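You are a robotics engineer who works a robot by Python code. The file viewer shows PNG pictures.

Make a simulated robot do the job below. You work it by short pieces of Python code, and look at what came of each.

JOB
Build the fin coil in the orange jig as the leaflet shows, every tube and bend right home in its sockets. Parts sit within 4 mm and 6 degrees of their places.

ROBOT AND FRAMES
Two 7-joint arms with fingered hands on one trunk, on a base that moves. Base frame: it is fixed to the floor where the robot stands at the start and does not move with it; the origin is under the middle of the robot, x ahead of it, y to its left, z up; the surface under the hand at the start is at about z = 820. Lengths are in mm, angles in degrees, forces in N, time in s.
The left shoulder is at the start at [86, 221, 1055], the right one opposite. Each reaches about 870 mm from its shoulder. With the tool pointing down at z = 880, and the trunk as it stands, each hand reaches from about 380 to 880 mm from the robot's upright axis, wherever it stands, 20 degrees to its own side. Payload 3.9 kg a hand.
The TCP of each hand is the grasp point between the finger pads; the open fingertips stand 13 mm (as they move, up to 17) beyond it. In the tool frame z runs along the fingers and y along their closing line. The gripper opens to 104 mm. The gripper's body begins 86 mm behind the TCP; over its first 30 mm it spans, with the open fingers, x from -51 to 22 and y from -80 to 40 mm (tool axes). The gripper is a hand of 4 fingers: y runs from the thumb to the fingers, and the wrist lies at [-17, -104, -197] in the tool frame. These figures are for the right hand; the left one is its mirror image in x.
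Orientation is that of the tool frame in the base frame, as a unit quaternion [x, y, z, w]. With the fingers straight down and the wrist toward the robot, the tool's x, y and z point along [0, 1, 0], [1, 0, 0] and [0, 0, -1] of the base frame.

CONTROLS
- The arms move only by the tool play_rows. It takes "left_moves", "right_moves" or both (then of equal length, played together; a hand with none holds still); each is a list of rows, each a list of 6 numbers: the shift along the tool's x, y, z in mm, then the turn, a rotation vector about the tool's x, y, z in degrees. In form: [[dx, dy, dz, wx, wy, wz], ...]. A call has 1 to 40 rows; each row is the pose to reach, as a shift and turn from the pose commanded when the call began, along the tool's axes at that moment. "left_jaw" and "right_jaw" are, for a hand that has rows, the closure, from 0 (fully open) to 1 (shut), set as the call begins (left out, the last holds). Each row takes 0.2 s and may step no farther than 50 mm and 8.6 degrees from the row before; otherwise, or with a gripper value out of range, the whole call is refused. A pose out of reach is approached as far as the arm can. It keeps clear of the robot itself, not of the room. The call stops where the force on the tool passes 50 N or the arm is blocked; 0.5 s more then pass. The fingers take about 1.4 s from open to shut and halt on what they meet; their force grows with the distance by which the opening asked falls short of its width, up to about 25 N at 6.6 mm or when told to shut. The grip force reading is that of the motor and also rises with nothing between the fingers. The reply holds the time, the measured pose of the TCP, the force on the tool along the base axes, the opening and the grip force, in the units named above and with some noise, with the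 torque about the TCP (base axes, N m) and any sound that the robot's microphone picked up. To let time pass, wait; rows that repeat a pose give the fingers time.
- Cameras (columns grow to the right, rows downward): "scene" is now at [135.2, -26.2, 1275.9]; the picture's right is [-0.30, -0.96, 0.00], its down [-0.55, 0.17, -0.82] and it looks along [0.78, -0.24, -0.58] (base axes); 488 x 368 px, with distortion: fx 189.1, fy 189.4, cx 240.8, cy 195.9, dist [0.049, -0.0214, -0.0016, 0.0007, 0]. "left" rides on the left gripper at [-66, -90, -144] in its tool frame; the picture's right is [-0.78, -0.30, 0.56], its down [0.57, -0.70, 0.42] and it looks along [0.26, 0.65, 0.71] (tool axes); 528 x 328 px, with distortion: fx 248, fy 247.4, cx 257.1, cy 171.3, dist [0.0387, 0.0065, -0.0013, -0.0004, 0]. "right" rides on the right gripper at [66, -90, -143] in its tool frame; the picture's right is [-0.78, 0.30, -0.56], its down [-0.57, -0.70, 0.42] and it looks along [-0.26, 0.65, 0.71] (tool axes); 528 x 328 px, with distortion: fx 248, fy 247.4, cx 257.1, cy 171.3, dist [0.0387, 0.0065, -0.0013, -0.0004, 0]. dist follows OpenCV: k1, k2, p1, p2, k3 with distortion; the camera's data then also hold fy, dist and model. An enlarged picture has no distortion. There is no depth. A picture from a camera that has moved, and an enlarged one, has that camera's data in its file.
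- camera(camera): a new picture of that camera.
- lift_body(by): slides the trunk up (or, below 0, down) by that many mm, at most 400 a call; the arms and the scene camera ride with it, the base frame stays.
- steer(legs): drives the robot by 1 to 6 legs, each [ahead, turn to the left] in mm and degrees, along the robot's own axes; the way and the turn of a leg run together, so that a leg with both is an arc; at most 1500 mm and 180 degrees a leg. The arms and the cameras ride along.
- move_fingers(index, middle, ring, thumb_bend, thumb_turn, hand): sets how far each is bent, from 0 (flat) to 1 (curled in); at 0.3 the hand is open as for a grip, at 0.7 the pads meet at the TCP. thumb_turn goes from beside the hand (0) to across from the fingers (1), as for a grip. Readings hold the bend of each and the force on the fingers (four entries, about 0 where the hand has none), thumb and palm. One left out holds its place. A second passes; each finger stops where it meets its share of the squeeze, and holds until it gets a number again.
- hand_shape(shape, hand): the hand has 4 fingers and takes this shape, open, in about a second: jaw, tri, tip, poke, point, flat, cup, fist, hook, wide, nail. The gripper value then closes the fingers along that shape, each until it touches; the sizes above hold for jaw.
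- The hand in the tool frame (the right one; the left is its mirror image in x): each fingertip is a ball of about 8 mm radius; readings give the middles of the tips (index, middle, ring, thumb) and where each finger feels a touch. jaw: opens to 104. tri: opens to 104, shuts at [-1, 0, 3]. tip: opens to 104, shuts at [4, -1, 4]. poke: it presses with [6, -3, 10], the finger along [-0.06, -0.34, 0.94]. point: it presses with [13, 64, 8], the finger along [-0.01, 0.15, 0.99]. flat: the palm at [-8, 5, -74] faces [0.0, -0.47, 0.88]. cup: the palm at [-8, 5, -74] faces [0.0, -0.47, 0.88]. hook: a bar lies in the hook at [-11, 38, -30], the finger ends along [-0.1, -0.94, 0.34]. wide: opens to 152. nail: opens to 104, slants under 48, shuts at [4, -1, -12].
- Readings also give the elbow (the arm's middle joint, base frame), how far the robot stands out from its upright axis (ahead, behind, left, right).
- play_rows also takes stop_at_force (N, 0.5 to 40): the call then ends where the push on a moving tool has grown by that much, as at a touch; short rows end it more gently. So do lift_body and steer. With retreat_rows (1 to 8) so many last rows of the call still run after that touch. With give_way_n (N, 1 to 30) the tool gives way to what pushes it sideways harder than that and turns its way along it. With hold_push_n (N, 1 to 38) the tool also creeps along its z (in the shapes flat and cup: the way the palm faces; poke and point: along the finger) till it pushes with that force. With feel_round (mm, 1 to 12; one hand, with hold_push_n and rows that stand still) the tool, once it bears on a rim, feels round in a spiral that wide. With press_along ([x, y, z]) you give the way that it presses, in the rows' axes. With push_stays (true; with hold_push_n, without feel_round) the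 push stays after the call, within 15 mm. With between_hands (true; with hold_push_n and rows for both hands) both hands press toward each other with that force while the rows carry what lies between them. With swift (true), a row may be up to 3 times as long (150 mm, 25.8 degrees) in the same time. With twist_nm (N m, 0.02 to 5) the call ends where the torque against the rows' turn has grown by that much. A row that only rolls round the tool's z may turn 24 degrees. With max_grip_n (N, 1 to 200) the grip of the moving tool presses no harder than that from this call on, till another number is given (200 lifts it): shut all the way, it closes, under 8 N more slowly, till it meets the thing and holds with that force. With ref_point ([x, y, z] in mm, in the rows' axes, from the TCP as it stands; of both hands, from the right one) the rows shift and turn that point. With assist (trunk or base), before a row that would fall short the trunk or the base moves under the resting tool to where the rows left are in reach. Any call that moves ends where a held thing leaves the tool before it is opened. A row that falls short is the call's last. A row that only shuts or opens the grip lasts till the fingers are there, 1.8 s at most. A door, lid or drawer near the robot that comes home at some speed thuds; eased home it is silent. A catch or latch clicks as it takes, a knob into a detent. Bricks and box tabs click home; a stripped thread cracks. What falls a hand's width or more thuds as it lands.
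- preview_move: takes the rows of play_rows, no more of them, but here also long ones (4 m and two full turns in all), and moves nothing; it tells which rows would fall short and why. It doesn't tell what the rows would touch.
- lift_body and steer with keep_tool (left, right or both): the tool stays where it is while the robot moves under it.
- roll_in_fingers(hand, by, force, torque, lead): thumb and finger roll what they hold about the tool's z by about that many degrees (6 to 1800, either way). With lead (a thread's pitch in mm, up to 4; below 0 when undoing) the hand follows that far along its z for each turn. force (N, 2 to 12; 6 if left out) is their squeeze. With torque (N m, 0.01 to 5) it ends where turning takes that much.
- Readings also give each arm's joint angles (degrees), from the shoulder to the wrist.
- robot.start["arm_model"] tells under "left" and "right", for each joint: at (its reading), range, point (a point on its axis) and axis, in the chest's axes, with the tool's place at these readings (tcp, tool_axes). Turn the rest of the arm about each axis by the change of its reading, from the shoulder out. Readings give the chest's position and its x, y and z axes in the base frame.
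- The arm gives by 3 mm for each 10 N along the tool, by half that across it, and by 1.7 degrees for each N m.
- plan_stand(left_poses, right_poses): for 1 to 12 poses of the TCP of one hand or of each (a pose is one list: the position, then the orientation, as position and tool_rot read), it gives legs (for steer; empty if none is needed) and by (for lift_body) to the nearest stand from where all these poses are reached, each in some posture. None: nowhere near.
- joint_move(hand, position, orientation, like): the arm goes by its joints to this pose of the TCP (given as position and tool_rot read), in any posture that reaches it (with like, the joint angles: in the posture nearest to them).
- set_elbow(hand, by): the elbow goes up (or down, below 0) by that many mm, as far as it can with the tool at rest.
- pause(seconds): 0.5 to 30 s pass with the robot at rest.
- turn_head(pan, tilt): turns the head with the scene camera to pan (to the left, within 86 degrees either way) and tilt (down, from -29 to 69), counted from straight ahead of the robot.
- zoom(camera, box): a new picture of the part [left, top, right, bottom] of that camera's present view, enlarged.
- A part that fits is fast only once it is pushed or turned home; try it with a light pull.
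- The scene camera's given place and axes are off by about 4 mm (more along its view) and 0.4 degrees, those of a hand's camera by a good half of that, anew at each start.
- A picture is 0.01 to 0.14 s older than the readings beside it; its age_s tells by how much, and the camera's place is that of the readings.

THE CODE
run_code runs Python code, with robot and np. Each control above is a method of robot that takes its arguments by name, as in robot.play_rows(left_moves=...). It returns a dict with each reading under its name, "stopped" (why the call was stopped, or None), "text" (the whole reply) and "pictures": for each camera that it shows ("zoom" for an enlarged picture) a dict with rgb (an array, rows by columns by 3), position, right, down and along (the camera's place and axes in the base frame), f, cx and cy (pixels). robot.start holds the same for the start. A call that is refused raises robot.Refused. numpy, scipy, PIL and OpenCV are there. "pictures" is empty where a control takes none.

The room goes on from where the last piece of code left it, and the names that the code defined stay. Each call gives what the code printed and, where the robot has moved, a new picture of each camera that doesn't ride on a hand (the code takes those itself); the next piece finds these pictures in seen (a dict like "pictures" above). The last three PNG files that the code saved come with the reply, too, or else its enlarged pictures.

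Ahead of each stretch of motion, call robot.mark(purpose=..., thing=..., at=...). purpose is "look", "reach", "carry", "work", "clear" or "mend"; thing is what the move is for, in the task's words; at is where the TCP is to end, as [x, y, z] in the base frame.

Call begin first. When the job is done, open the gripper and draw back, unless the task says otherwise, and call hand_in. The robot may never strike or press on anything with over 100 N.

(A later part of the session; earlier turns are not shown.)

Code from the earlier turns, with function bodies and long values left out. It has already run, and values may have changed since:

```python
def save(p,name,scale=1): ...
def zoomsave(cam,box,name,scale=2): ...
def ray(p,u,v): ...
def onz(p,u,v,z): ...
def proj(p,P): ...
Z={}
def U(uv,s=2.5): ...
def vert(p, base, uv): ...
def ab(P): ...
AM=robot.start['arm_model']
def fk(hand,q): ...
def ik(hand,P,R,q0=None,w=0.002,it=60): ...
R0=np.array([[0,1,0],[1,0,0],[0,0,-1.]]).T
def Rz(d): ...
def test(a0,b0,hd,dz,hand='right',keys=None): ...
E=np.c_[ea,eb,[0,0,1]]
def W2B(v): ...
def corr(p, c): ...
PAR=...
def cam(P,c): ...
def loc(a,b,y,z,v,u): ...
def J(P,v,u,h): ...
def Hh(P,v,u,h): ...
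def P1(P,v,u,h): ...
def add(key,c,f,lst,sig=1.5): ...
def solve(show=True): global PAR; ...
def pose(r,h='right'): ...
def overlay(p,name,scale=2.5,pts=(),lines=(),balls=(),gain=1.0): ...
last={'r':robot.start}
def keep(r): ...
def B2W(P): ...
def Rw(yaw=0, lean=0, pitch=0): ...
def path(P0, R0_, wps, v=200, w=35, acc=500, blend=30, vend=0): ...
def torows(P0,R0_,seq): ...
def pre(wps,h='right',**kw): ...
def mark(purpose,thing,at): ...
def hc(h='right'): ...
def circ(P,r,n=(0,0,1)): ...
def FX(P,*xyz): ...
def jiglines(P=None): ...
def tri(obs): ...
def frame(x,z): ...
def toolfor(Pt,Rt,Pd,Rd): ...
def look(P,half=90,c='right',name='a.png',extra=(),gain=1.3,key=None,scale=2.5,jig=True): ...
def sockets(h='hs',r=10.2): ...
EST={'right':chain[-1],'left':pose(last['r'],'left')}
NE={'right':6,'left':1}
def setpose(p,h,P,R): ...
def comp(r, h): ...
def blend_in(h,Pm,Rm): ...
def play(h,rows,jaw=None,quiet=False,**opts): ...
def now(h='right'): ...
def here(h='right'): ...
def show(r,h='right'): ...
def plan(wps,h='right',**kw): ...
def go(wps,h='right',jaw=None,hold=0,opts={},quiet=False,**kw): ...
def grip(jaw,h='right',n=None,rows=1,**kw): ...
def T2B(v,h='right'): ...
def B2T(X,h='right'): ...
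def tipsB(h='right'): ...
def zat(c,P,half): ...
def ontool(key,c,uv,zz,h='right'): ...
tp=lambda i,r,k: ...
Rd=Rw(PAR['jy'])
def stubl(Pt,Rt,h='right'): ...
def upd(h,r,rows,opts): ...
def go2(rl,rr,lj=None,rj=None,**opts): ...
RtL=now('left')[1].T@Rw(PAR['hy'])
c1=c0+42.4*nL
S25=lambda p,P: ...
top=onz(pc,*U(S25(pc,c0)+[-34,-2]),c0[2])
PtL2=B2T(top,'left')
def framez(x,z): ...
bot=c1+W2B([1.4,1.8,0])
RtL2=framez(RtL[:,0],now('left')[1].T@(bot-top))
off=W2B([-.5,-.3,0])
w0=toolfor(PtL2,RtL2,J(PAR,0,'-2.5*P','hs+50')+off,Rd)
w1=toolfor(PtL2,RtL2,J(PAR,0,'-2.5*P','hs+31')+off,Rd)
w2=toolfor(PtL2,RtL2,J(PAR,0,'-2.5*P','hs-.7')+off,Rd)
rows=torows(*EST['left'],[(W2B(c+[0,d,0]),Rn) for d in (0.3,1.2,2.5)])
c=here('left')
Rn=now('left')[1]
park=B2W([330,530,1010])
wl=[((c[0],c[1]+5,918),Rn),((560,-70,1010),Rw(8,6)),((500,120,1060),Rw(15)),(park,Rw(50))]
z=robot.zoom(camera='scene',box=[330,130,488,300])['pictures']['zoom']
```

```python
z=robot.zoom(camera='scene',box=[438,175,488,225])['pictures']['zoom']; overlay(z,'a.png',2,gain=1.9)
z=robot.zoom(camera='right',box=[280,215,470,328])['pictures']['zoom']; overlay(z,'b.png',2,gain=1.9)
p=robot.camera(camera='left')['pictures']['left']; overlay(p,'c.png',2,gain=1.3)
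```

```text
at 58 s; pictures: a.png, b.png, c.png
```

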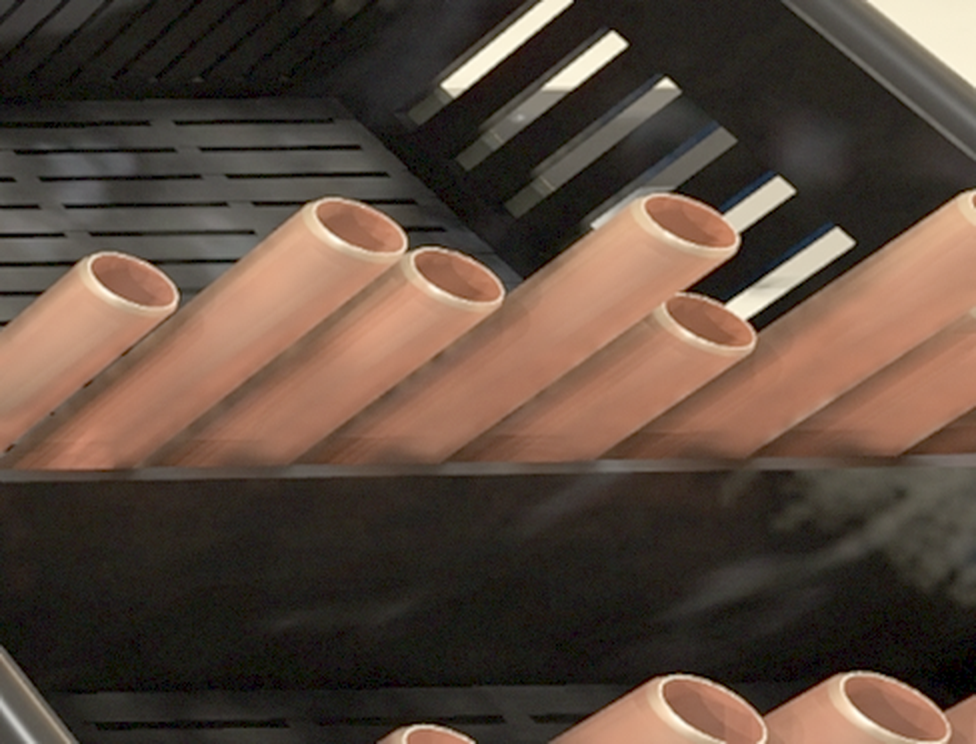

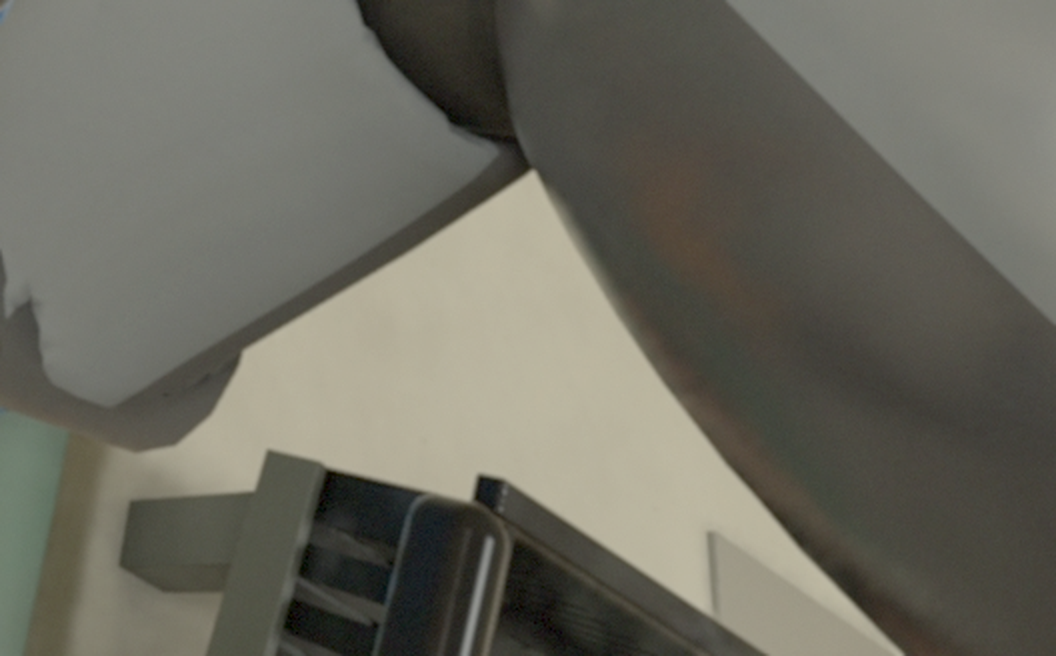

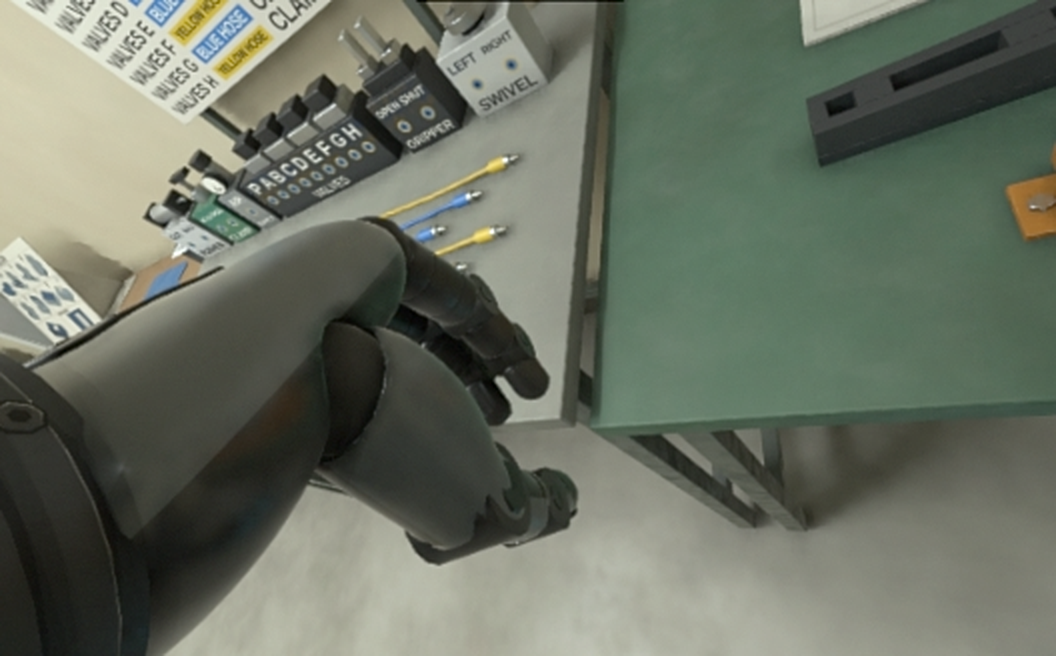

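```python
def ok(rows,h='right'):
    t=robot.preview_move(**{h+'_moves':rows})['text']; good=t.startswith('every row is in reach')
    if not good: print(h,len(rows),t.split('\n')[0])
    return good
for pk,yaw in (([440,480,1010],50),([400,520,1000],60),([360,560,1000],70),([330,580,980],80)):
    wl=[(B2W([480,330,1030]),Rw(38)),(B2W(pk),Rw(yaw))]
    print(pk,ok(plan(wl,'left',blend=100),'left'))
pa=PAR['pa']; wr=[((pa,-100,1060),Rw(PAR['py'])),((pa,-100,850),Rw(PAR['py']))]
print(ok(plan(wr,blend=50)))
q,e,pts,mg=ik('right',W2B([pa,-100,835])-np.array(last['r']['chest position']),Rw(0),last['r']['right_joint angles']); print(q,e,[B2W(p+last['r']['chest position']) for p in pts[[3,5]]])
```

```text
[440, 480, 1010] True
[400, 520, 1000] True
[360, 560, 1000] True
[330, 580, 980] True
True
[ 57.44  80.41 -64.42 118.16  49.94 -67.62  77.07] 1.3523597402621148e-13 [array([ 345.84, -398.  , 1058.37]), array([ 555.21, -116.72, 1031.54])]
at 58 s; pictures: scene
```

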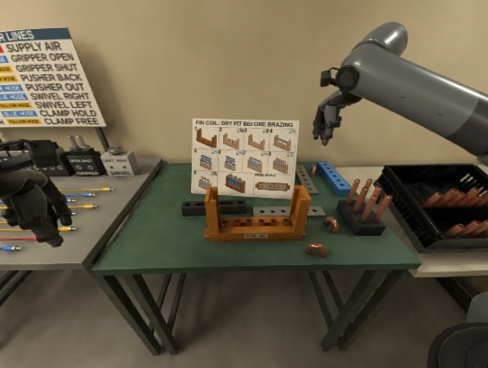

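```python
mark('reach','lower end plate',(pa,-100,836))
r=keep(robot.hand_shape(shape='jaw',hand='right'))
wl=[(B2W([480,330,1030]),Rw(38)),(B2W([360,560,1000]),Rw(70))]
wr=[((pa,-98,1070),Rw(PAR['py'])),((pa,-100,852),Rw(PAR['py']))]
r=go2(plan(wl,'left',blend=100),plan(wr,blend=60,v=170,acc=250),rj=0.33)
def platel(c,R,Lp=126,Wp=25,holes=True):
    # c = middle of the top face, R = frame with x along the plate, z down
    Ls=[[c+R@np.array([x,y,0]) for x,y in ((Lp,Wp),(0,Wp),(-Lp,Wp),(-Lp,-Wp),(0,-Wp),(Lp,-Wp),(Lp,Wp))]]
    if holes: Ls+=[circ(c+R[:,0]*38*k,8.6,R[:,2]) for k in (-2.5,-1.5,-.5,.5,1.5,2.5)]
    return Ls
ex=platel(P1(PAR,0,0,'ph'),Rw(PAR['py']))
z=zat('right',T2B((15,0,10)),120); Z['r10']=z
overlay(corr(z,cam(PAR,'right')),'a.png',lines=ex,balls=[(t,7.3) for t in tipsB()],gain=1.4)
```

```text
!! off estimate [-3.87 -2.13 -0.  ] [-0.07  0.14  0.11]
t 62.6 stop None | est [191.31 635.43 999.69] meas [ 190.64  634.55 1000.  ] rot [  0.16   0.   -70.13] | F [0.29 0.08 0.1 ] T [-0.01 -0.02  0.01] | w 28.5 ff [0.0, 0.0, 0.0, 0.1, 0.0, 0.1]
   tips [[-9.8, 22.4, 3.7], [10.2, 22.0, 4.0], [29.7, -7.9, -54.4], [-0.1, -23.3, 3.3]] touch None q [-32.9, 71.8, 58.8, 129.0, 60.5, -103.6, 59.6] elbow [-143.38  479.38  998.8 ] chest z 1046.7
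t 62.6 stop None | est [659.19 -99.9  851.39] meas [658.34 -99.99 850.7 ] rot [ 0.1  -0.03  0.09] | F [-0.26  1.28  0.5 ] T [-0.01  0.01  0.02] | w 69.8 ff [0.0, 0.0, 0.1, 0.0, 0.1, 0.1]
   tips [[11.7, 41.7, 4.2], [-11.4, 42.7, 3.8], [-33.1, 43.1, 1.0], [-0.1, -43.1, 2.4]] touch None q [58.7, 81.1, -63.2, 118.6, 52.4, -69.1, 75.9] elbow [ 343.76 -400.02 1063.1 ] chest z 1046.7
at 63 s; pictures: scene, a.png
```

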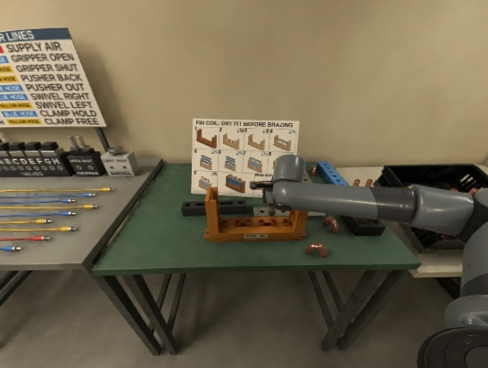

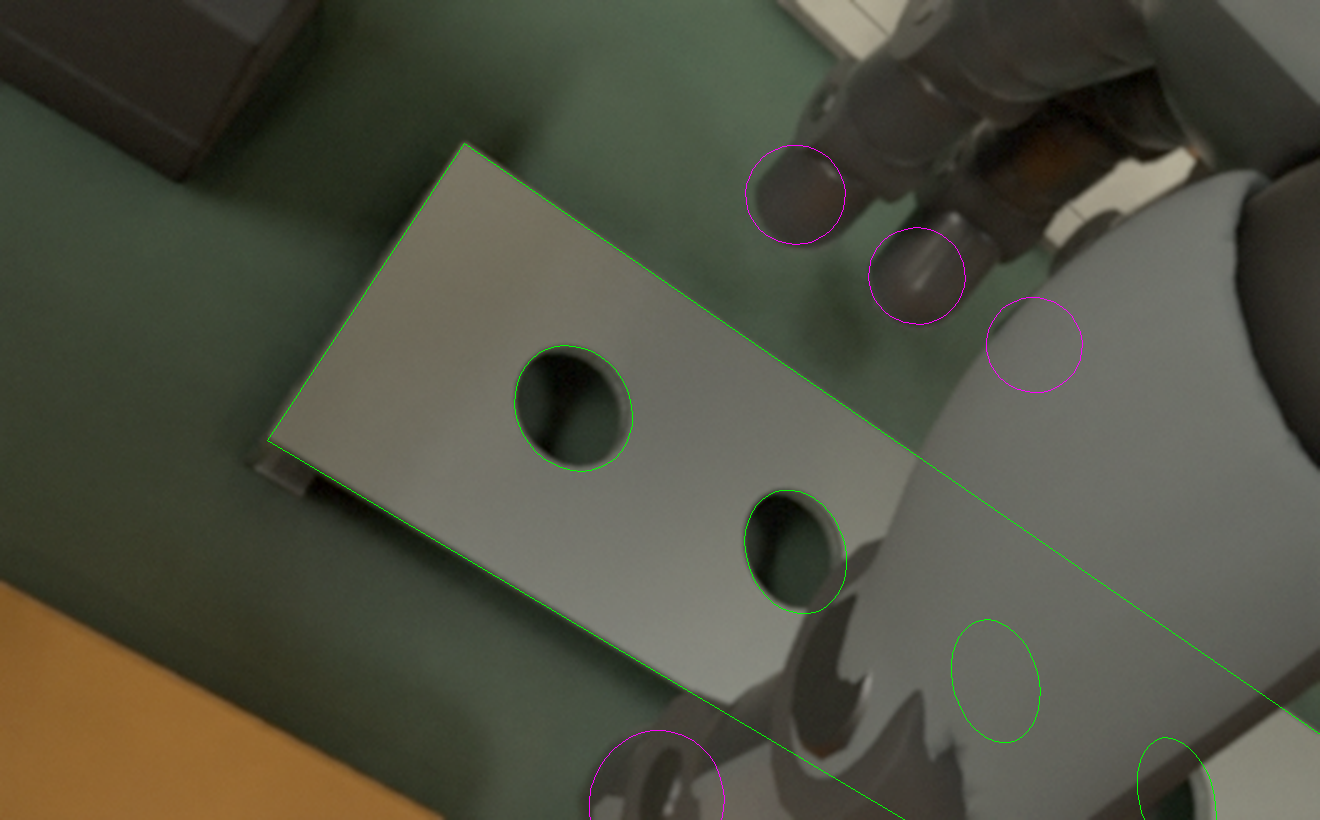

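```python
mark('reach','lower end plate',(pa,-100,835))
r=go([((pa,-100,840),Rw(PAR['py'])),((pa,-100,833),Rw(PAR['py']))],v=25,blend=0,opts=dict(stop_at_force=2.5))
```

```text
t 63.7 stop None | est [ 659.18 -100.07  833.21] meas [ 658.11 -100.26  833.8 ] rot [0.19 0.   0.06] | F [-0.23  0.45  0.6 ] T [-0.02 -0.01  0.01] | w 69.7 ff [0.0, 0.0, 0.0, 0.0, 0.5, 0.1]
   tips [[11.7, 41.7, 4.2], [-11.4, 42.7, 3.8], [-33.1, 43.1, 1.0], [-0.1, -43.1, 2.4]] touch [None, None, None, [1.3, -57.0, -17.6]] q [57.0, 80.0, -64.1, 117.9, 50.0, -67.8, 76.8] elbow [ 344.31 -395.71 1058.1 ] chest z 1046.7
at 64 s; pictures: scene
```

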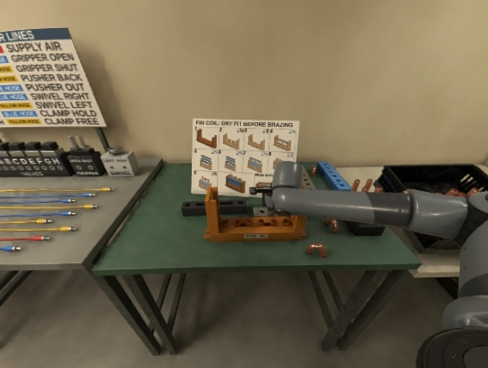

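```python
r=grip(1.0,n=24,rows=2)
z=zat('right',T2B((15,0,10)),120); overlay(corr(z,cam(PAR,'right')),'a.png',lines=ex,balls=[(t,7.3) for t in tipsB()],gain=1.4)
look(P1(PAR,0,-60,'ph'),45,c='scene',name='b.png',extra=ex,jig=False,scale=2);
```

```text
t 65.4 stop None | est [ 658.94 -100.07  833.25] meas [ 658.08 -100.16  833.6 ] rot [ 0.24 -0.02  0.07] | F [ 0.11 -0.19  0.02] T [-0.01 -0.01  0.01] | w 29.0 ff [0.8, 0.0, 0.1, 0.0, 1.2, 0.0]
   tips [[8.2, 11.7, 0.9], [-10.8, 20.9, 2.2], [-32.1, 23.8, -0.7], [1.9, -5.4, -2.8]] touch [[8.8, 5.4, -1.8], None, None, [1.1, 0.8, 2.1]] q [57.0, 80.0, -64.1, 117.9, 49.9, -67.8, 76.9] elbow [ 344.31 -395.71 1058.1 ] chest z 1046.7
at 65 s; pictures: scene, a.png, b.png
```

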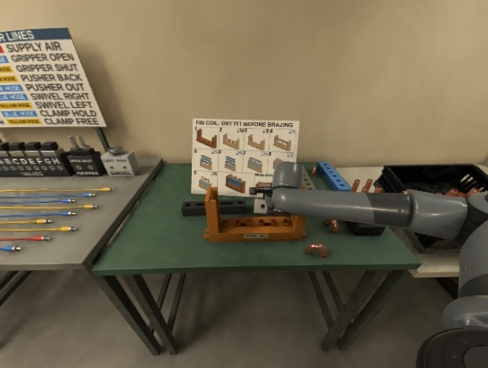

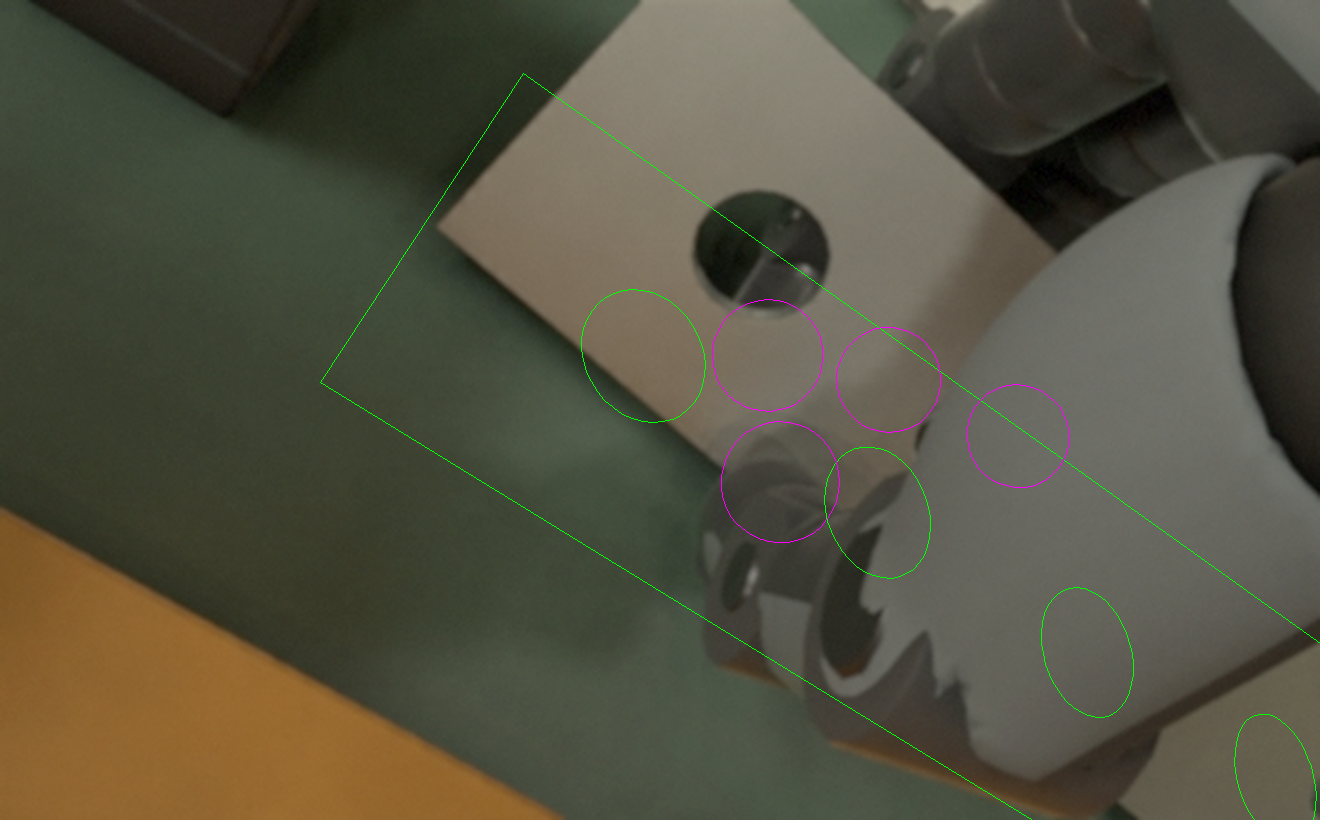

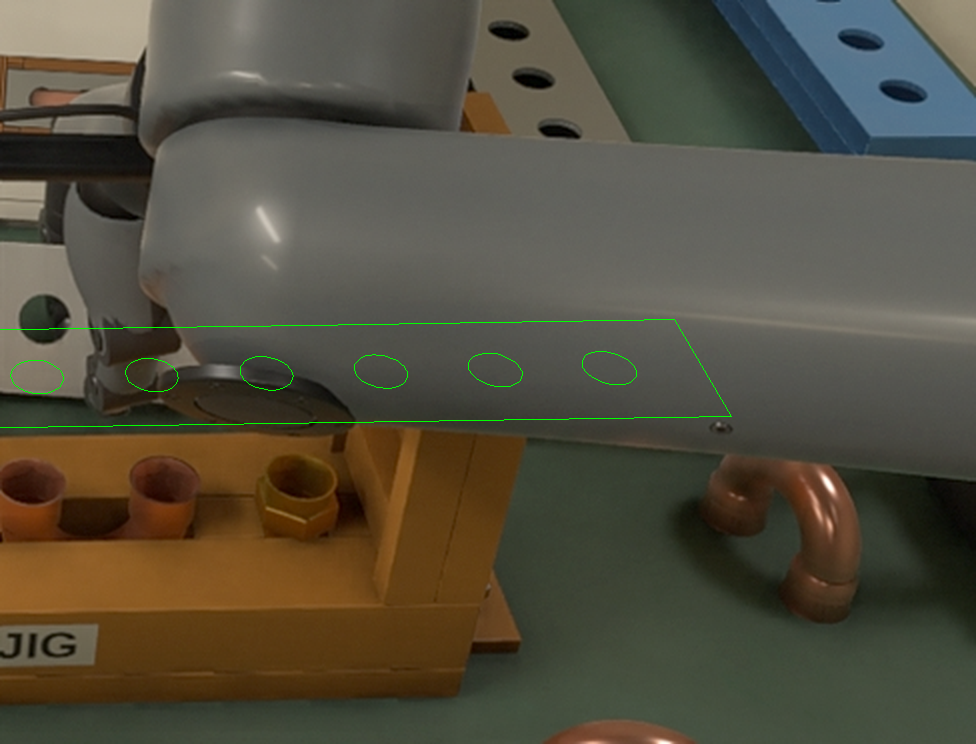

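```python
r=keep(robot.pause(seconds=0.5)); show(r)
Z['r11']=zat('right',T2B((20,5,-5)),130); save(Z['r11'],'a.png',2.5)
Z['s6']=zat('scene',W2B([665,-70,845]),26); overlay(Z['s6'],'b.png',2.5,gain=1.4)
```

```text
t 65.9 stop None | est [ 658.94 -100.07  833.25] meas [659.81 -99.67 834.4 ] rot [ 0.24 -0.02  0.07] | F [-0.73  0.18  0.72] T [-0.02  0.01 -0.05] | w 14.6 ff [7.9, 1.4, 0.1, 0.0, 10.4, 0.1]
   tips [[8.2, 9.8, 2.2], [-10.3, 9.8, 0.7], [-30.8, 19.2, 0.7], [1.9, -3.2, -1.2]] touch [[8.0, 4.5, -0.1], [-10.1, 3.0, -0.4], None, [1.5, 1.8, 0.1]] q [57.1, 80.0, -64.1, 117.9, 49.9, -67.9, 77.0] elbow [ 344.31 -395.71 1058.1 ] chest z 1046.7
at 66 s; pictures: scene, a.png, b.png
```

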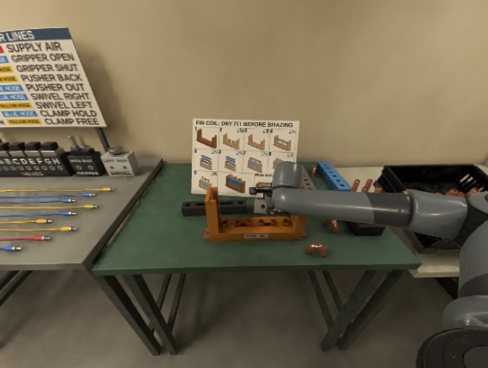

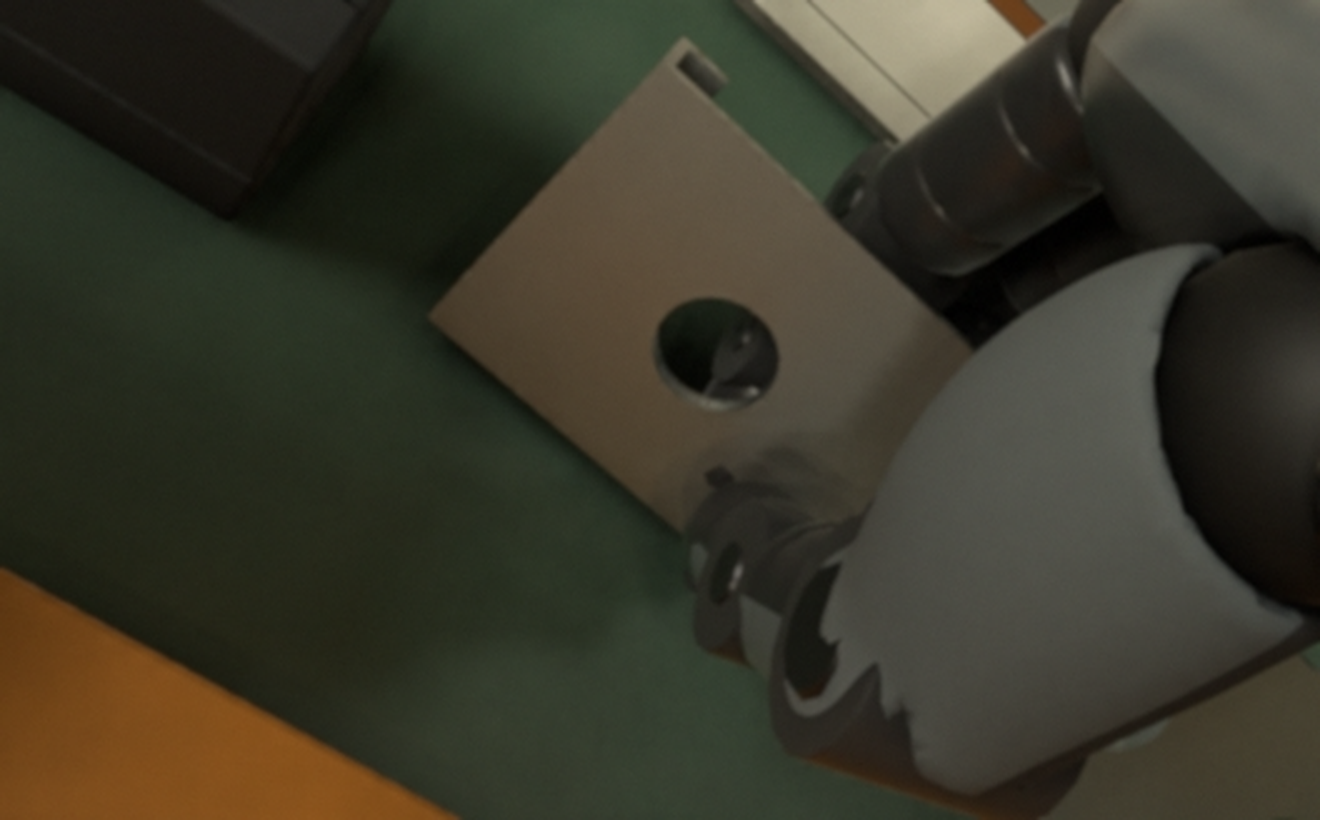

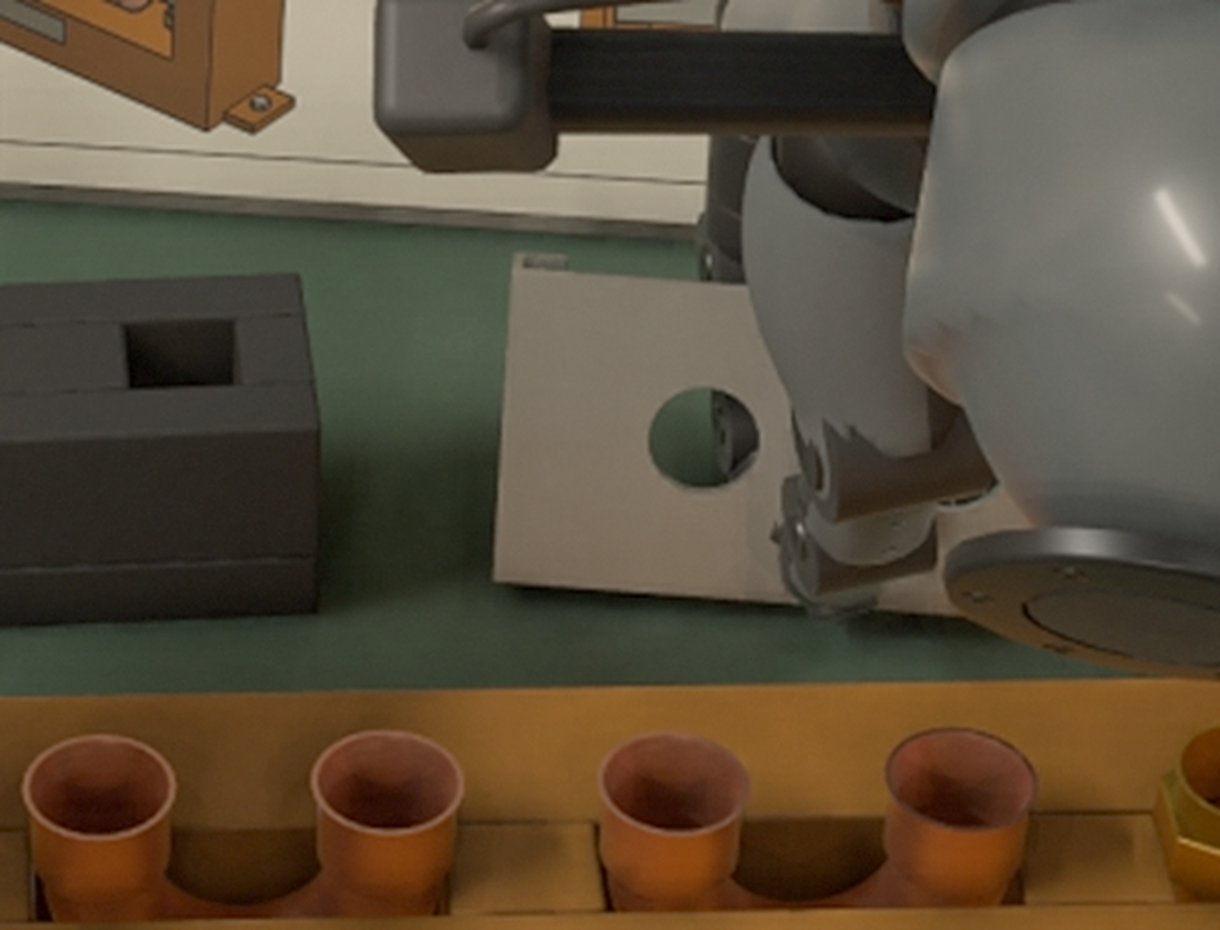

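```python
A1,e1=tri([('r11','right',(429,317)),('s6','scene',(494,580))]); A2,e2=tri([('r11','right',(671,50)),('s6','scene',(512,268))]); A3,e3=tri([('r11','right',(716,354)),('s6','scene',(704,438))])
print(B2W(A1),e1,B2W(A2),e2,B2W(A3),e3)
d=B2W(A2-A1); print('width',np.linalg.norm(d),'tilt',np.degrees(np.arctan2(d[2],np.hypot(d[0],d[1]))))
l=B2W(A3-(A1+A2)/2); print(l, np.degrees(np.arctan2(l[0],-l[1])))
pc=corr(Z['s6'],cam(PAR,'scene')); print(B2W(onz(pc,*U((965,617)),A1[2])))
```

```text
[663.44 -47.52 825.87] 0.41051977411025475 [687.23 -50.57 868.72] 0.419961536507322 [667.55 -78.74 850.11] 0.06436889166564592
width 49.10649151032256 tilt 60.75837368841545
[ -7.78 -29.69   2.82] -14.682068488910362
[ 652.83 -118.95  825.87]
at 66 s; pictures: none, as the robot has not moved
```

```python
def onx(key,uv,xx):
    p=Z[key]; # tool frame via the mount
    q=corr(setpose(p,'right',np.zeros(3),np.eye(3)),cam(PAR,'right')); o,d=ray(q,*U(uv)); return o+d*(xx-o[0])/d[0]
print('w70 DIP',onx('r10',(825,103),20),'PIP',onx('r10',(922,12),20.5),'tip',onx('r10',(799,197),11.5))
print('w43 DIP',onx('r4',(960,140),18),'PIP',onx('r4',(1080,8),19),'tip',onx('r4',(949,245),9.2))
print('thumb IP',onx('r7',(632,668),10),'thumb MCP',onx('r7',(810,620),12))
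def ikbest(hand,P,R,n=8,seed=0,q0=None):
    rng=np.random.default_rng(seed); rg=np.array(AM[hand]['range']); best=None
    for k in range(n):
        s=(q0 if q0 is not None else AM[hand]['at']) if k==0 else np.clip(np.array(AM[hand]['at'])+rng.normal(0,35,7),rg[:,0],rg[:,1])
        q,e,pts,mg=ik(hand,P,R,s); sc=(mg if e<1 else -e)
        if best is None or sc>best[0]: best=(sc,q,pts)
    return best
for a0,b0,hd,dz in [(0,0,15.75,0),(100,-100,0,0),(200,-200,0,0),(200,-200,0,120),(200,-200,15,120),(200,-130,0,120)]:
    o=[]
    for (a,b,z,yaw) in [(678,-170,833,171),(678,-170,1020,171),(678,-170,1020,90)]:
        sc,q,pts=ikbest('right',Rz(-hd)@np.array([a-a0,b-b0,z-1047-dz]),Rz(yaw-hd)@R0,4)
        o.append(f'{sc:.0f} {np.round(q)} el {np.round(Rz(hd)@pts[3]+[a0,b0,1047+dz])}')
    print((a0,b0,hd,dz),*o,sep='\n   ')
```

```text
w70 DIP [ 20.    41.5  -14.66] PIP [ 20.5   43.61 -35.58] tip [11.5  40.75  3.04]
w43 DIP [18.   34.59 -8.26] PIP [ 19.    41.88 -31.01] tip [ 9.2  29.8   4.03]
thumb IP [ 10.   -38.85 -19.17] thumb MCP [ 12.   -41.19 -45.61]
(0, 0, 15.75, 0)
   -20 [  84.   42.  -83.   31.  120. -115. -146.] el [ 436. -207. 1069.]
   -169 [  95.   47.  -57.   33.  102. -115. -136.] el [ 425. -216. 1142.]
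   25 [ 82.  78. -57.  71. 127. -90. -55.] el [ 366. -364. 1128.]
(100, -100, 0, 0)
   5 [  87.   28.  -75.   54.  122. -110. -122.] el [ 480. -343. 1068.]
   -73 [ 111.   25.  -89.   36.  144. -115. -125.] el [ 460. -294. 1178.]
   33 [ 84.  57. -51.  89. 119. -82. -35.] el [ 429. -478. 1108.]
(200, -200, 0, 0)
   15 [  84.   29.  -70.   80.  124. -100. -100.] el [ 579. -454. 1057.]
   2 [ 101.   32.  -63.   72.  139. -113.  -93.] el [ 568. -439. 1151.]
   33 [ 86.  55. -52. 111. 114. -72. -13.] el [ 533. -570. 1114.]
(200, -200, 0, 120)
   21 [  74.   23.  -74.   74.  113.  -94. -107.] el [ 571. -438. 1112.]
   11 [  90.   31.  -67.   80.  130. -104.  -97.] el [ 578. -455. 1212.]
   27 [ 68.  51. -52. 117.  97. -68. -14.] el [ 530. -578. 1146.]
(200, -200, 15, 120)
   28 [  67.   48.  -74.   94.  117.  -87. -101.] el [ 618. -465. 1127.]
   17 [ 83.  57. -66.  98. 134. -98. -92.] el [ 617. -479. 1217.]
   14 [ 48.  71. -35. 130.  97. -67. -10.] el [ 551. -588. 1141.]
(200, -130, 0, 120)
   21 [  72.   34.  -75.   84.  114.  -94. -110.] el [ 562. -428. 1120.]
   11 [  89.   43.  -69.   89.  133. -104. -101.] el [ 563. -443. 1221.]
   23 [ 59.  60. -43. 121. 102. -71. -21.] el [ 493. -552. 1137.]
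at 66 s; pictures: none, as the robot has not moved
```

```python
c=here(); Rn=now()[1]
mark('mend','lower end plate',c+[30,0,1])
rows=torows(*EST['right'],[(W2B(c+[d,0,min(1,d/5)]),Rn) for d in (0,2,6,11,17,23,27,30)])
r=play('right',rows,jaw=0.3)
Z['r12']=zat('right',T2B((20,0,5)),130); save(Z['r12'],'a.png',2.5)
```

```text
!! off estimate [-3.47  0.77  3.65] [-0.04 -0.23  0.13]
t 69.0 stop None | est [685.79 -99.25 837.96] meas [685.47 -99.3  837.9 ] rot [-0.05 -0.06 -0.07] | F [-0.36 -0.2  -0.1 ] T [-0.03  0.03  0.03] | w 73.0 ff [0.0, 0.1, 0.0, 0.0, 0.0, 0.0]
   tips [[11.8, 43.7, 4.5], [-11.0, 43.9, 3.5], [-33.3, 43.8, 1.8], [0.3, -44.5, 2.5]] touch None q [59.5, 76.8, -65.4, 111.2, 51.3, -66.3, 73.4] elbow [ 359.49 -388.   1054.3 ] chest z 1047.9
   >> the right forearm leant on something, up to 14 N
at 69 s; pictures: scene, a.png
```

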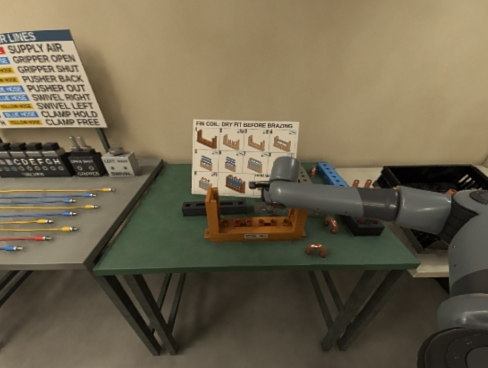

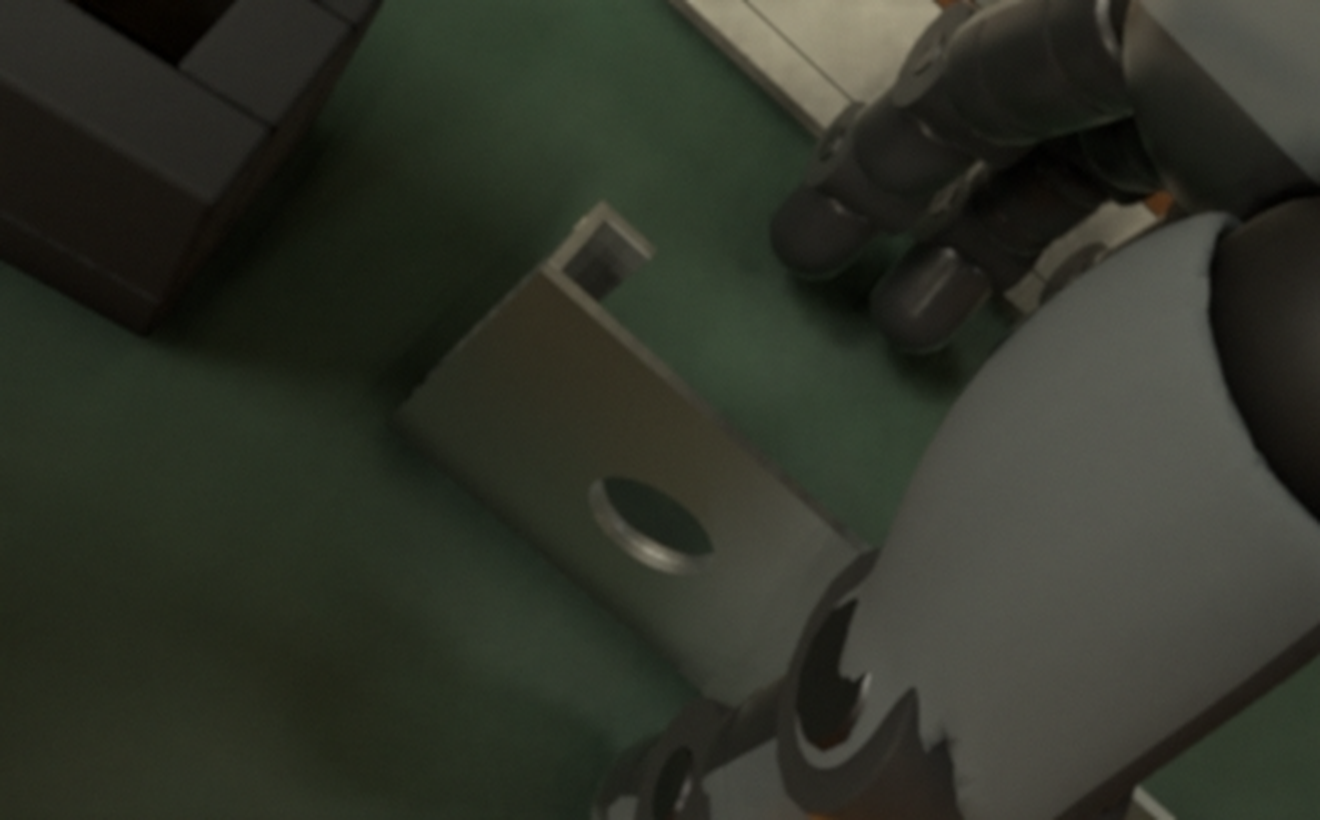

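```python
EST['right']=(W2B(c+[30,0,1]),Rn); NE['right']=2
mark('mend','lower end plate',here()+[0,0,65])
r=go([(here()+[0,0,65],Rn)],v=100)
Z['r13']=zat('right',W2B([665,-110,850]),130); save(Z['r13'],'a.png',2.5)
Z['s7']=zat('scene',W2B([655,-170,845]),52); overlay(Z['s7'],'b.png',2.5,gain=1.4)
```

```text
t 70.4 stop None | est [ 688.72 -100.13  899.28] meas [ 688.33 -100.57  899.9 ] rot [ 0.26 -0.07  0.01] | F [ 0.15 -0.17 -0.2 ] T [ 0.02 -0.02  0.03] | w 73.0 ff [0.1, 0.0, 0.1, 0.1, 0.0, 0.0]
   tips [[11.8, 43.7, 4.5], [-11.0, 43.9, 3.5], [-33.3, 43.8, 1.8], [0.3, -44.5, 2.5]] touch None q [64.2, 78.8, -60.9, 111.9, 58.8, -72.1, 69.2] elbow [ 355.84 -383.52 1074.3 ] chest z 1046.0
   >> the right forearm leant on something, up to 13 N
at 70 s; pictures: scene, a.png, b.png
```

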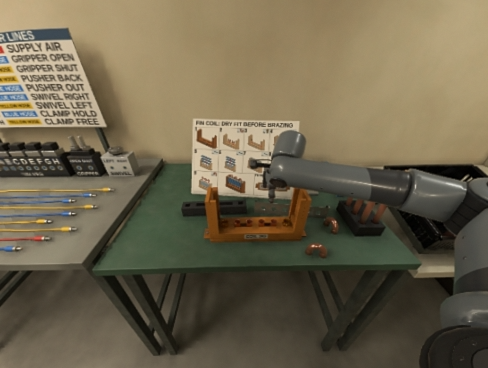

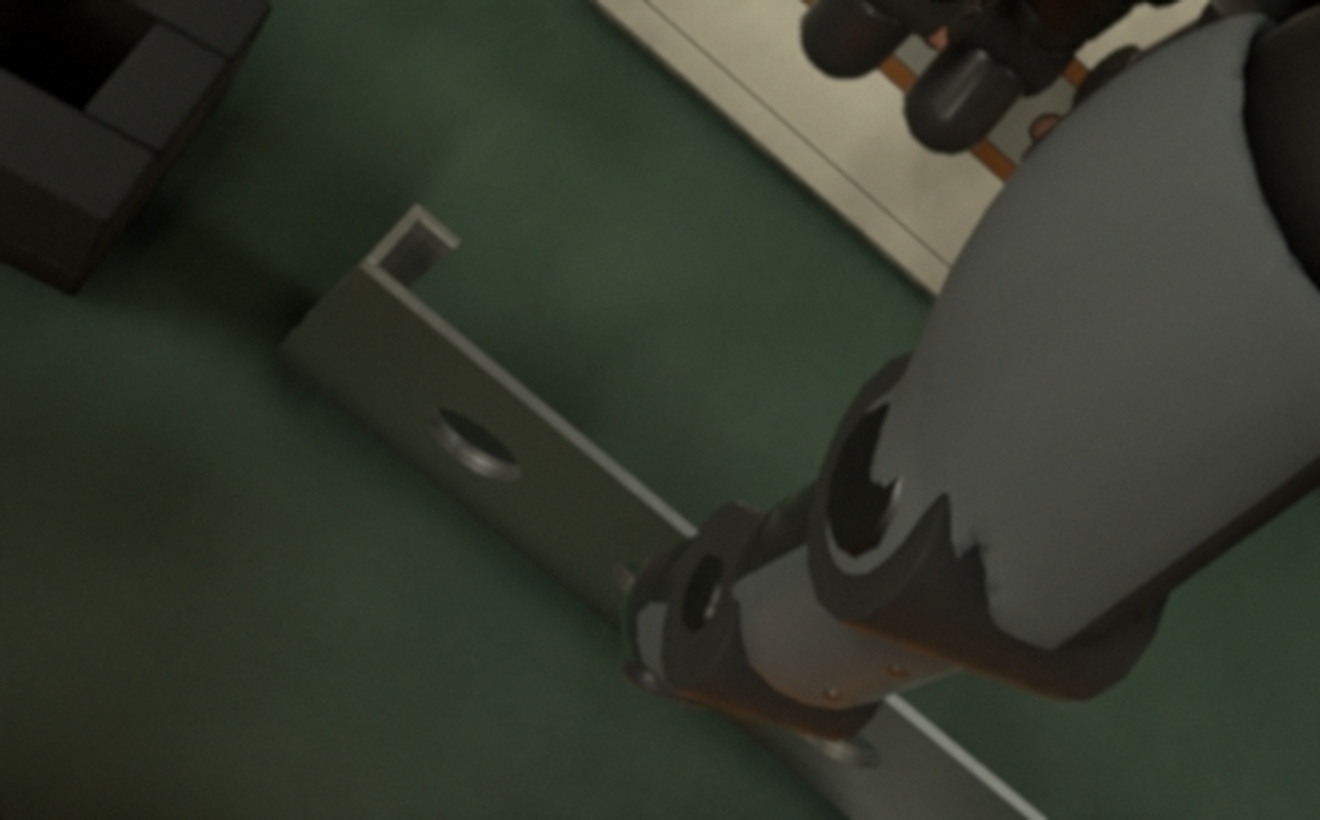

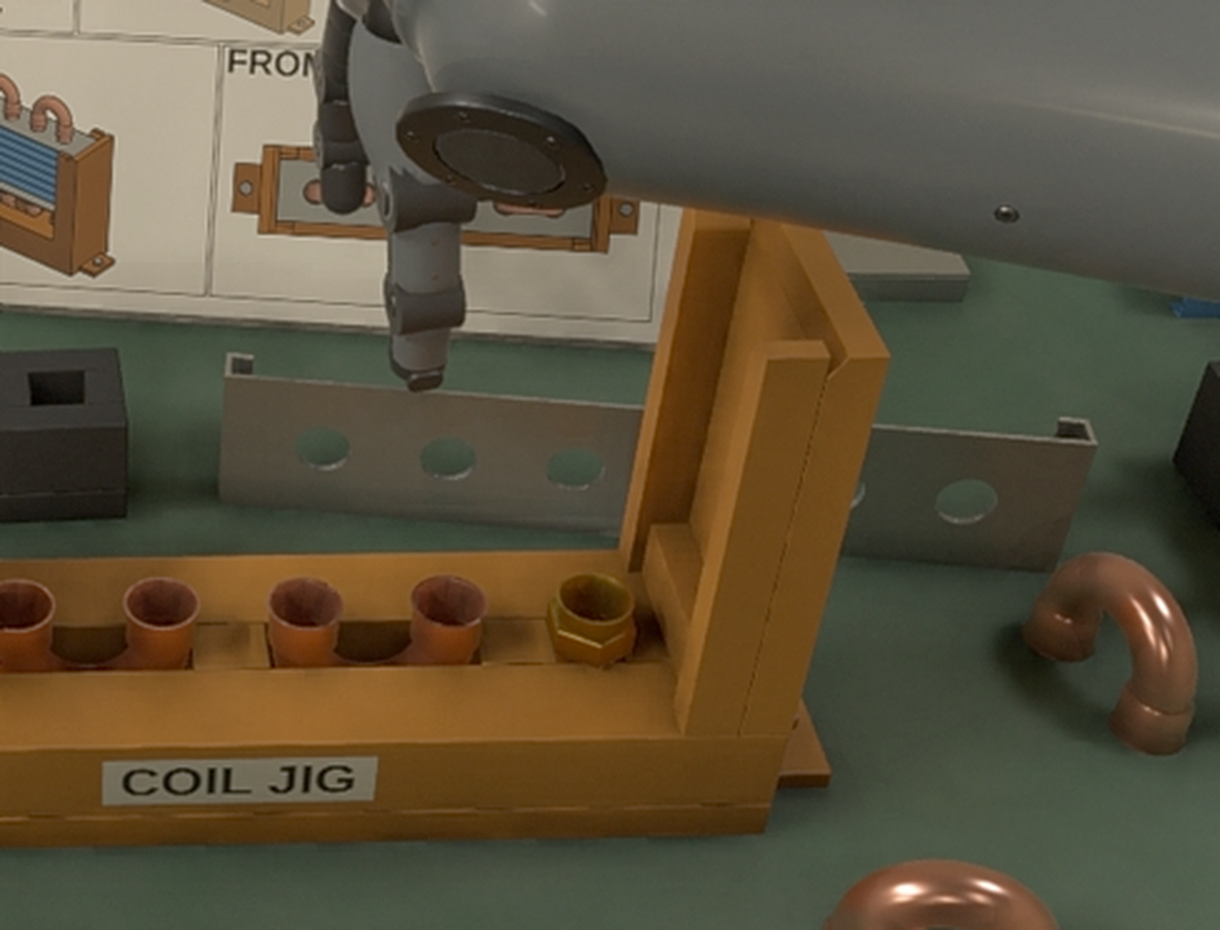

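```python
A1,e1=tri([('r13','right',(362,265)),('s7','scene',(225,376))]); print(B2W(A1),e1)
pc=corr(Z['s7'],cam(PAR,'scene'))
for uv,zz in (((225,376),871),((1097,444),871),((219,502),821),((1057,571),821),((1060,635),821),((1151,728),821)): print(B2W(onz(pc,*U(uv),zz)))
pr=corr(Z['r13'],cam(PAR,'right'))
for uv in ((362,265),(1030,820),(418,204),(461,241)): print('r',B2W(onz(pr,*U(uv),871)))
print('leaflet edge',B2W(onz(pr,*U((585,0)),821)),B2W(onz(pr,*U((935,300)),821)))
pc=corr(Z['rack'],cam(PAR,'scene')); print('bend2 before',B2W(onz(pc,*U((190,697)),821)),B2W(onz(pc,*U((290,800)),821)))
```

```text
[669.54 -48.57 870.33] 0.29094162422141207
[668.66 -48.76 871.  ]
[ 629.84 -297.06  871.  ]
[669.32 -48.96 821.  ]
[ 630.97 -298.77  821.  ]
[ 603.58 -288.98  821.  ]
[ 566.3 -299.9  821. ]
r [669.29 -48.22 871.  ]
r [ 649.12 -174.61  871.  ]
r [680.75 -50.07 871.  ]
r [679.45 -57.82 871.  ]
leaflet edge [762.58 -61.17 821.  ] [ 749.96 -163.26  821.  ]
bend2 before [ 601.67 -288.26  821.  ] [ 565.5  -298.71  821.  ]
at 70 s; pictures: none, as the robot has not moved
```

```python
def box(c,half,yaw=0,R=None): return (np.array(c,float),np.array(half,float),Rz(yaw) if R is None else R)
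ja,jb=PAR['ja'],PAR['jb']
e_l=np.array([49.7,413.8,0]); e_l/=np.linalg.norm(e_l); up_l=np.array([154,-18.5,258.6]); hl_=np.linalg.norm(up_l); up_l/=hl_; n_l=np.cross(e_l,up_l)
OBST={'base':box((ja,jb,839.5),(36,140,18.8)),'wallL':box((ja,jb+133.2,899),(36,6.7,79)),'wallR':box((ja,jb-133.2,899),(36,6.7,79)),
 **{f'rail{s}{t}':box((ja+t*31,jb+s*119.4,899),(4.8,7.1,79)) for s in (1,-1) for t in (1,-1)},
 'holder':box((677,95.5,839.5),(19.5,114.5,18.8),2.6),'leaflet':box(np.array([772,-1,822])+up_l*hl_/2,(5,211,hl_/2),R=np.c_[n_l,e_l,up_l]),
 'rack':box((609,-397,840),(69,41,20)),'tubes':box((611,-397,890),(54,29,68)),'crate':box((620,-750,900),(200,225,85)),
 'finstack':box((886,-420,838),(126,25,18),-1.3),'table':box((770,-38,800),(325,442,20.6))}
def sdist(P,b):
    q=np.abs((P-b[0])@b[2])-b[1]; return np.linalg.norm(np.maximum(q,0),axis=-1)+np.minimum(q.max(-1),0)
def seg(a,b,r0,r1=None,n=5): return [(np.array(a)+(np.array(b)-np.array(a))*t,r0+((r1 or r0)-r0)*t) for t in np.linspace(0,1,n)]
def handballs(w,shape='tri',h='right'):
    B=[]; nm=[]
    def a(name,l): B.extend(l); nm.extend([name]*len(l))
    a('thumb',seg((0,-w,2.5),(0,-w-6,-19),8.5,11.5,3)+seg((0,-w-6,-19),(1,-.5*w-27,-46),11.5,13,3)+seg((1,-.5*w-27,-46),(3,-30,-80),13,20,4))
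    for x0,x1,k in ((9,13,'index'),(-11,-11,'middle'),(-33,-35,'ring')):
        if k=='ring' and shape=='tri': a(k,seg((-30,-6,-55),(-33,10,-40),8,10,2)+seg((-33,10,-40),(-35,30,-45),10,10.5,3)+seg((-35,30,-45),(-35,30,-80),11,11,3)); continue
        a(k,seg((x0,w,4 if k!='ring' else 1),(x0,.7*w+14,-12),8,9.5,3)+seg((x0,.7*w+14,-12),(x1,.45*w+28,-35),9.5,10.5,3)+seg((x1,.45*w+28,-35),(x1,30,-80),10.5,11,4))
    for x in (-37,-14,8): a('palm',seg((x,26,-85),(x,-45,-112),14,14,6))
    a('wrist',seg((-17,-48,-122),(-17,-150,-258),34,37,8)); a('cam',[(np.array([70,-99,-153.]),25)]+seg((60,-99,-153),(10,-85,-160),9,9,4))
    P=np.array([b[0] for b in B]); r=np.array([b[1] for b in B])
    if h=='left': P=P*[-1,1,1]
    return P,r,nm
def chestT(r=None):
    r=r or last['r']; return np.array(r['chest position'],float),np.array(r['chest axes']).T
def clear(wps,h='right',w=20,shape='tri',held=None,skip=(),lim=8,**kw):
    P0,Rc=EST[h]; seq=path(P0,Rc,[(W2B(p),R) for p,R in wps],**kw); Pb,rb,nm=handballs(w,shape,h); cp,cR=chestT(); q=np.array(last['r'][h+'_joint angles'],float); worst={}
    if held is not None: Pb=np.vstack([Pb,held[0]]); rb=np.r_[rb,held[1]]; nm=nm+['held']*len(held[1])
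    for i,(P,R) in enumerate(seq):
        q,e,pts,mg=ik(h,cR.T@(P-cp),cR.T@R,q,it=15); el,wr=cp+cR@pts[3],cp+cR@pts[5]
        Pa=np.vstack([P+Pb@R.T,[el+(wr-el)*t for t in np.linspace(0,1,12)]])@E; ra=np.r_[rb,[54]*12]; na=nm+['forearm']*12
        for k,b in OBST.items():
            if k in skip: continue
            d=sdist(Pa,b)-ra
            for j in np.where(d<lim)[0]:
                if d[j]<worst.get((k,na[j]),(1e9,))[0]: worst[(k,na[j])]=(round(float(d[j]),1),i)
    print(len(seq),'rows; near:',worst,'| end q',np.round(q)); return ok(torows(P0,Rc,seq),h)
# check of the model on the pose where the forearm leant
clear([((689,-100,834.3),Rw(0))],w=44,shape='jaw')
PC=np.array([650.9,-173.3]); yw=-8.9
Rg=Rw(yw,0,22); G=np.array([-1,0,3.]); tg=np.r_[PC,861]-B2W(Rg@G)
wps=[((675,-115,935),Rw(-3,0,12)),(tg+[6,0,42],Rg),(tg,Rg)]
clear(wps,w=22,v=110,acc=250,blend=20)
```

```text
4 rows; near: {('wallR', 'forearm'): (2.6, 3), ('rail-11', 'wrist'): (7.3, 3), ('rail-1-1', 'forearm'): (2.6, 3), ('table', 'thumb'): (2.7, 3), ('table', 'index'): (1.7, 3), ('table', 'middle'): (1.7, 3), ('table', 'ring'): (4.7, 3)} | end q [ 59.  77. -65. 111.  51. -67.  73.]
9 rows; near: {} | end q [ 63.  82. -60. 104.  81. -81.  62.]
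at 70 s; pictures: scene
```

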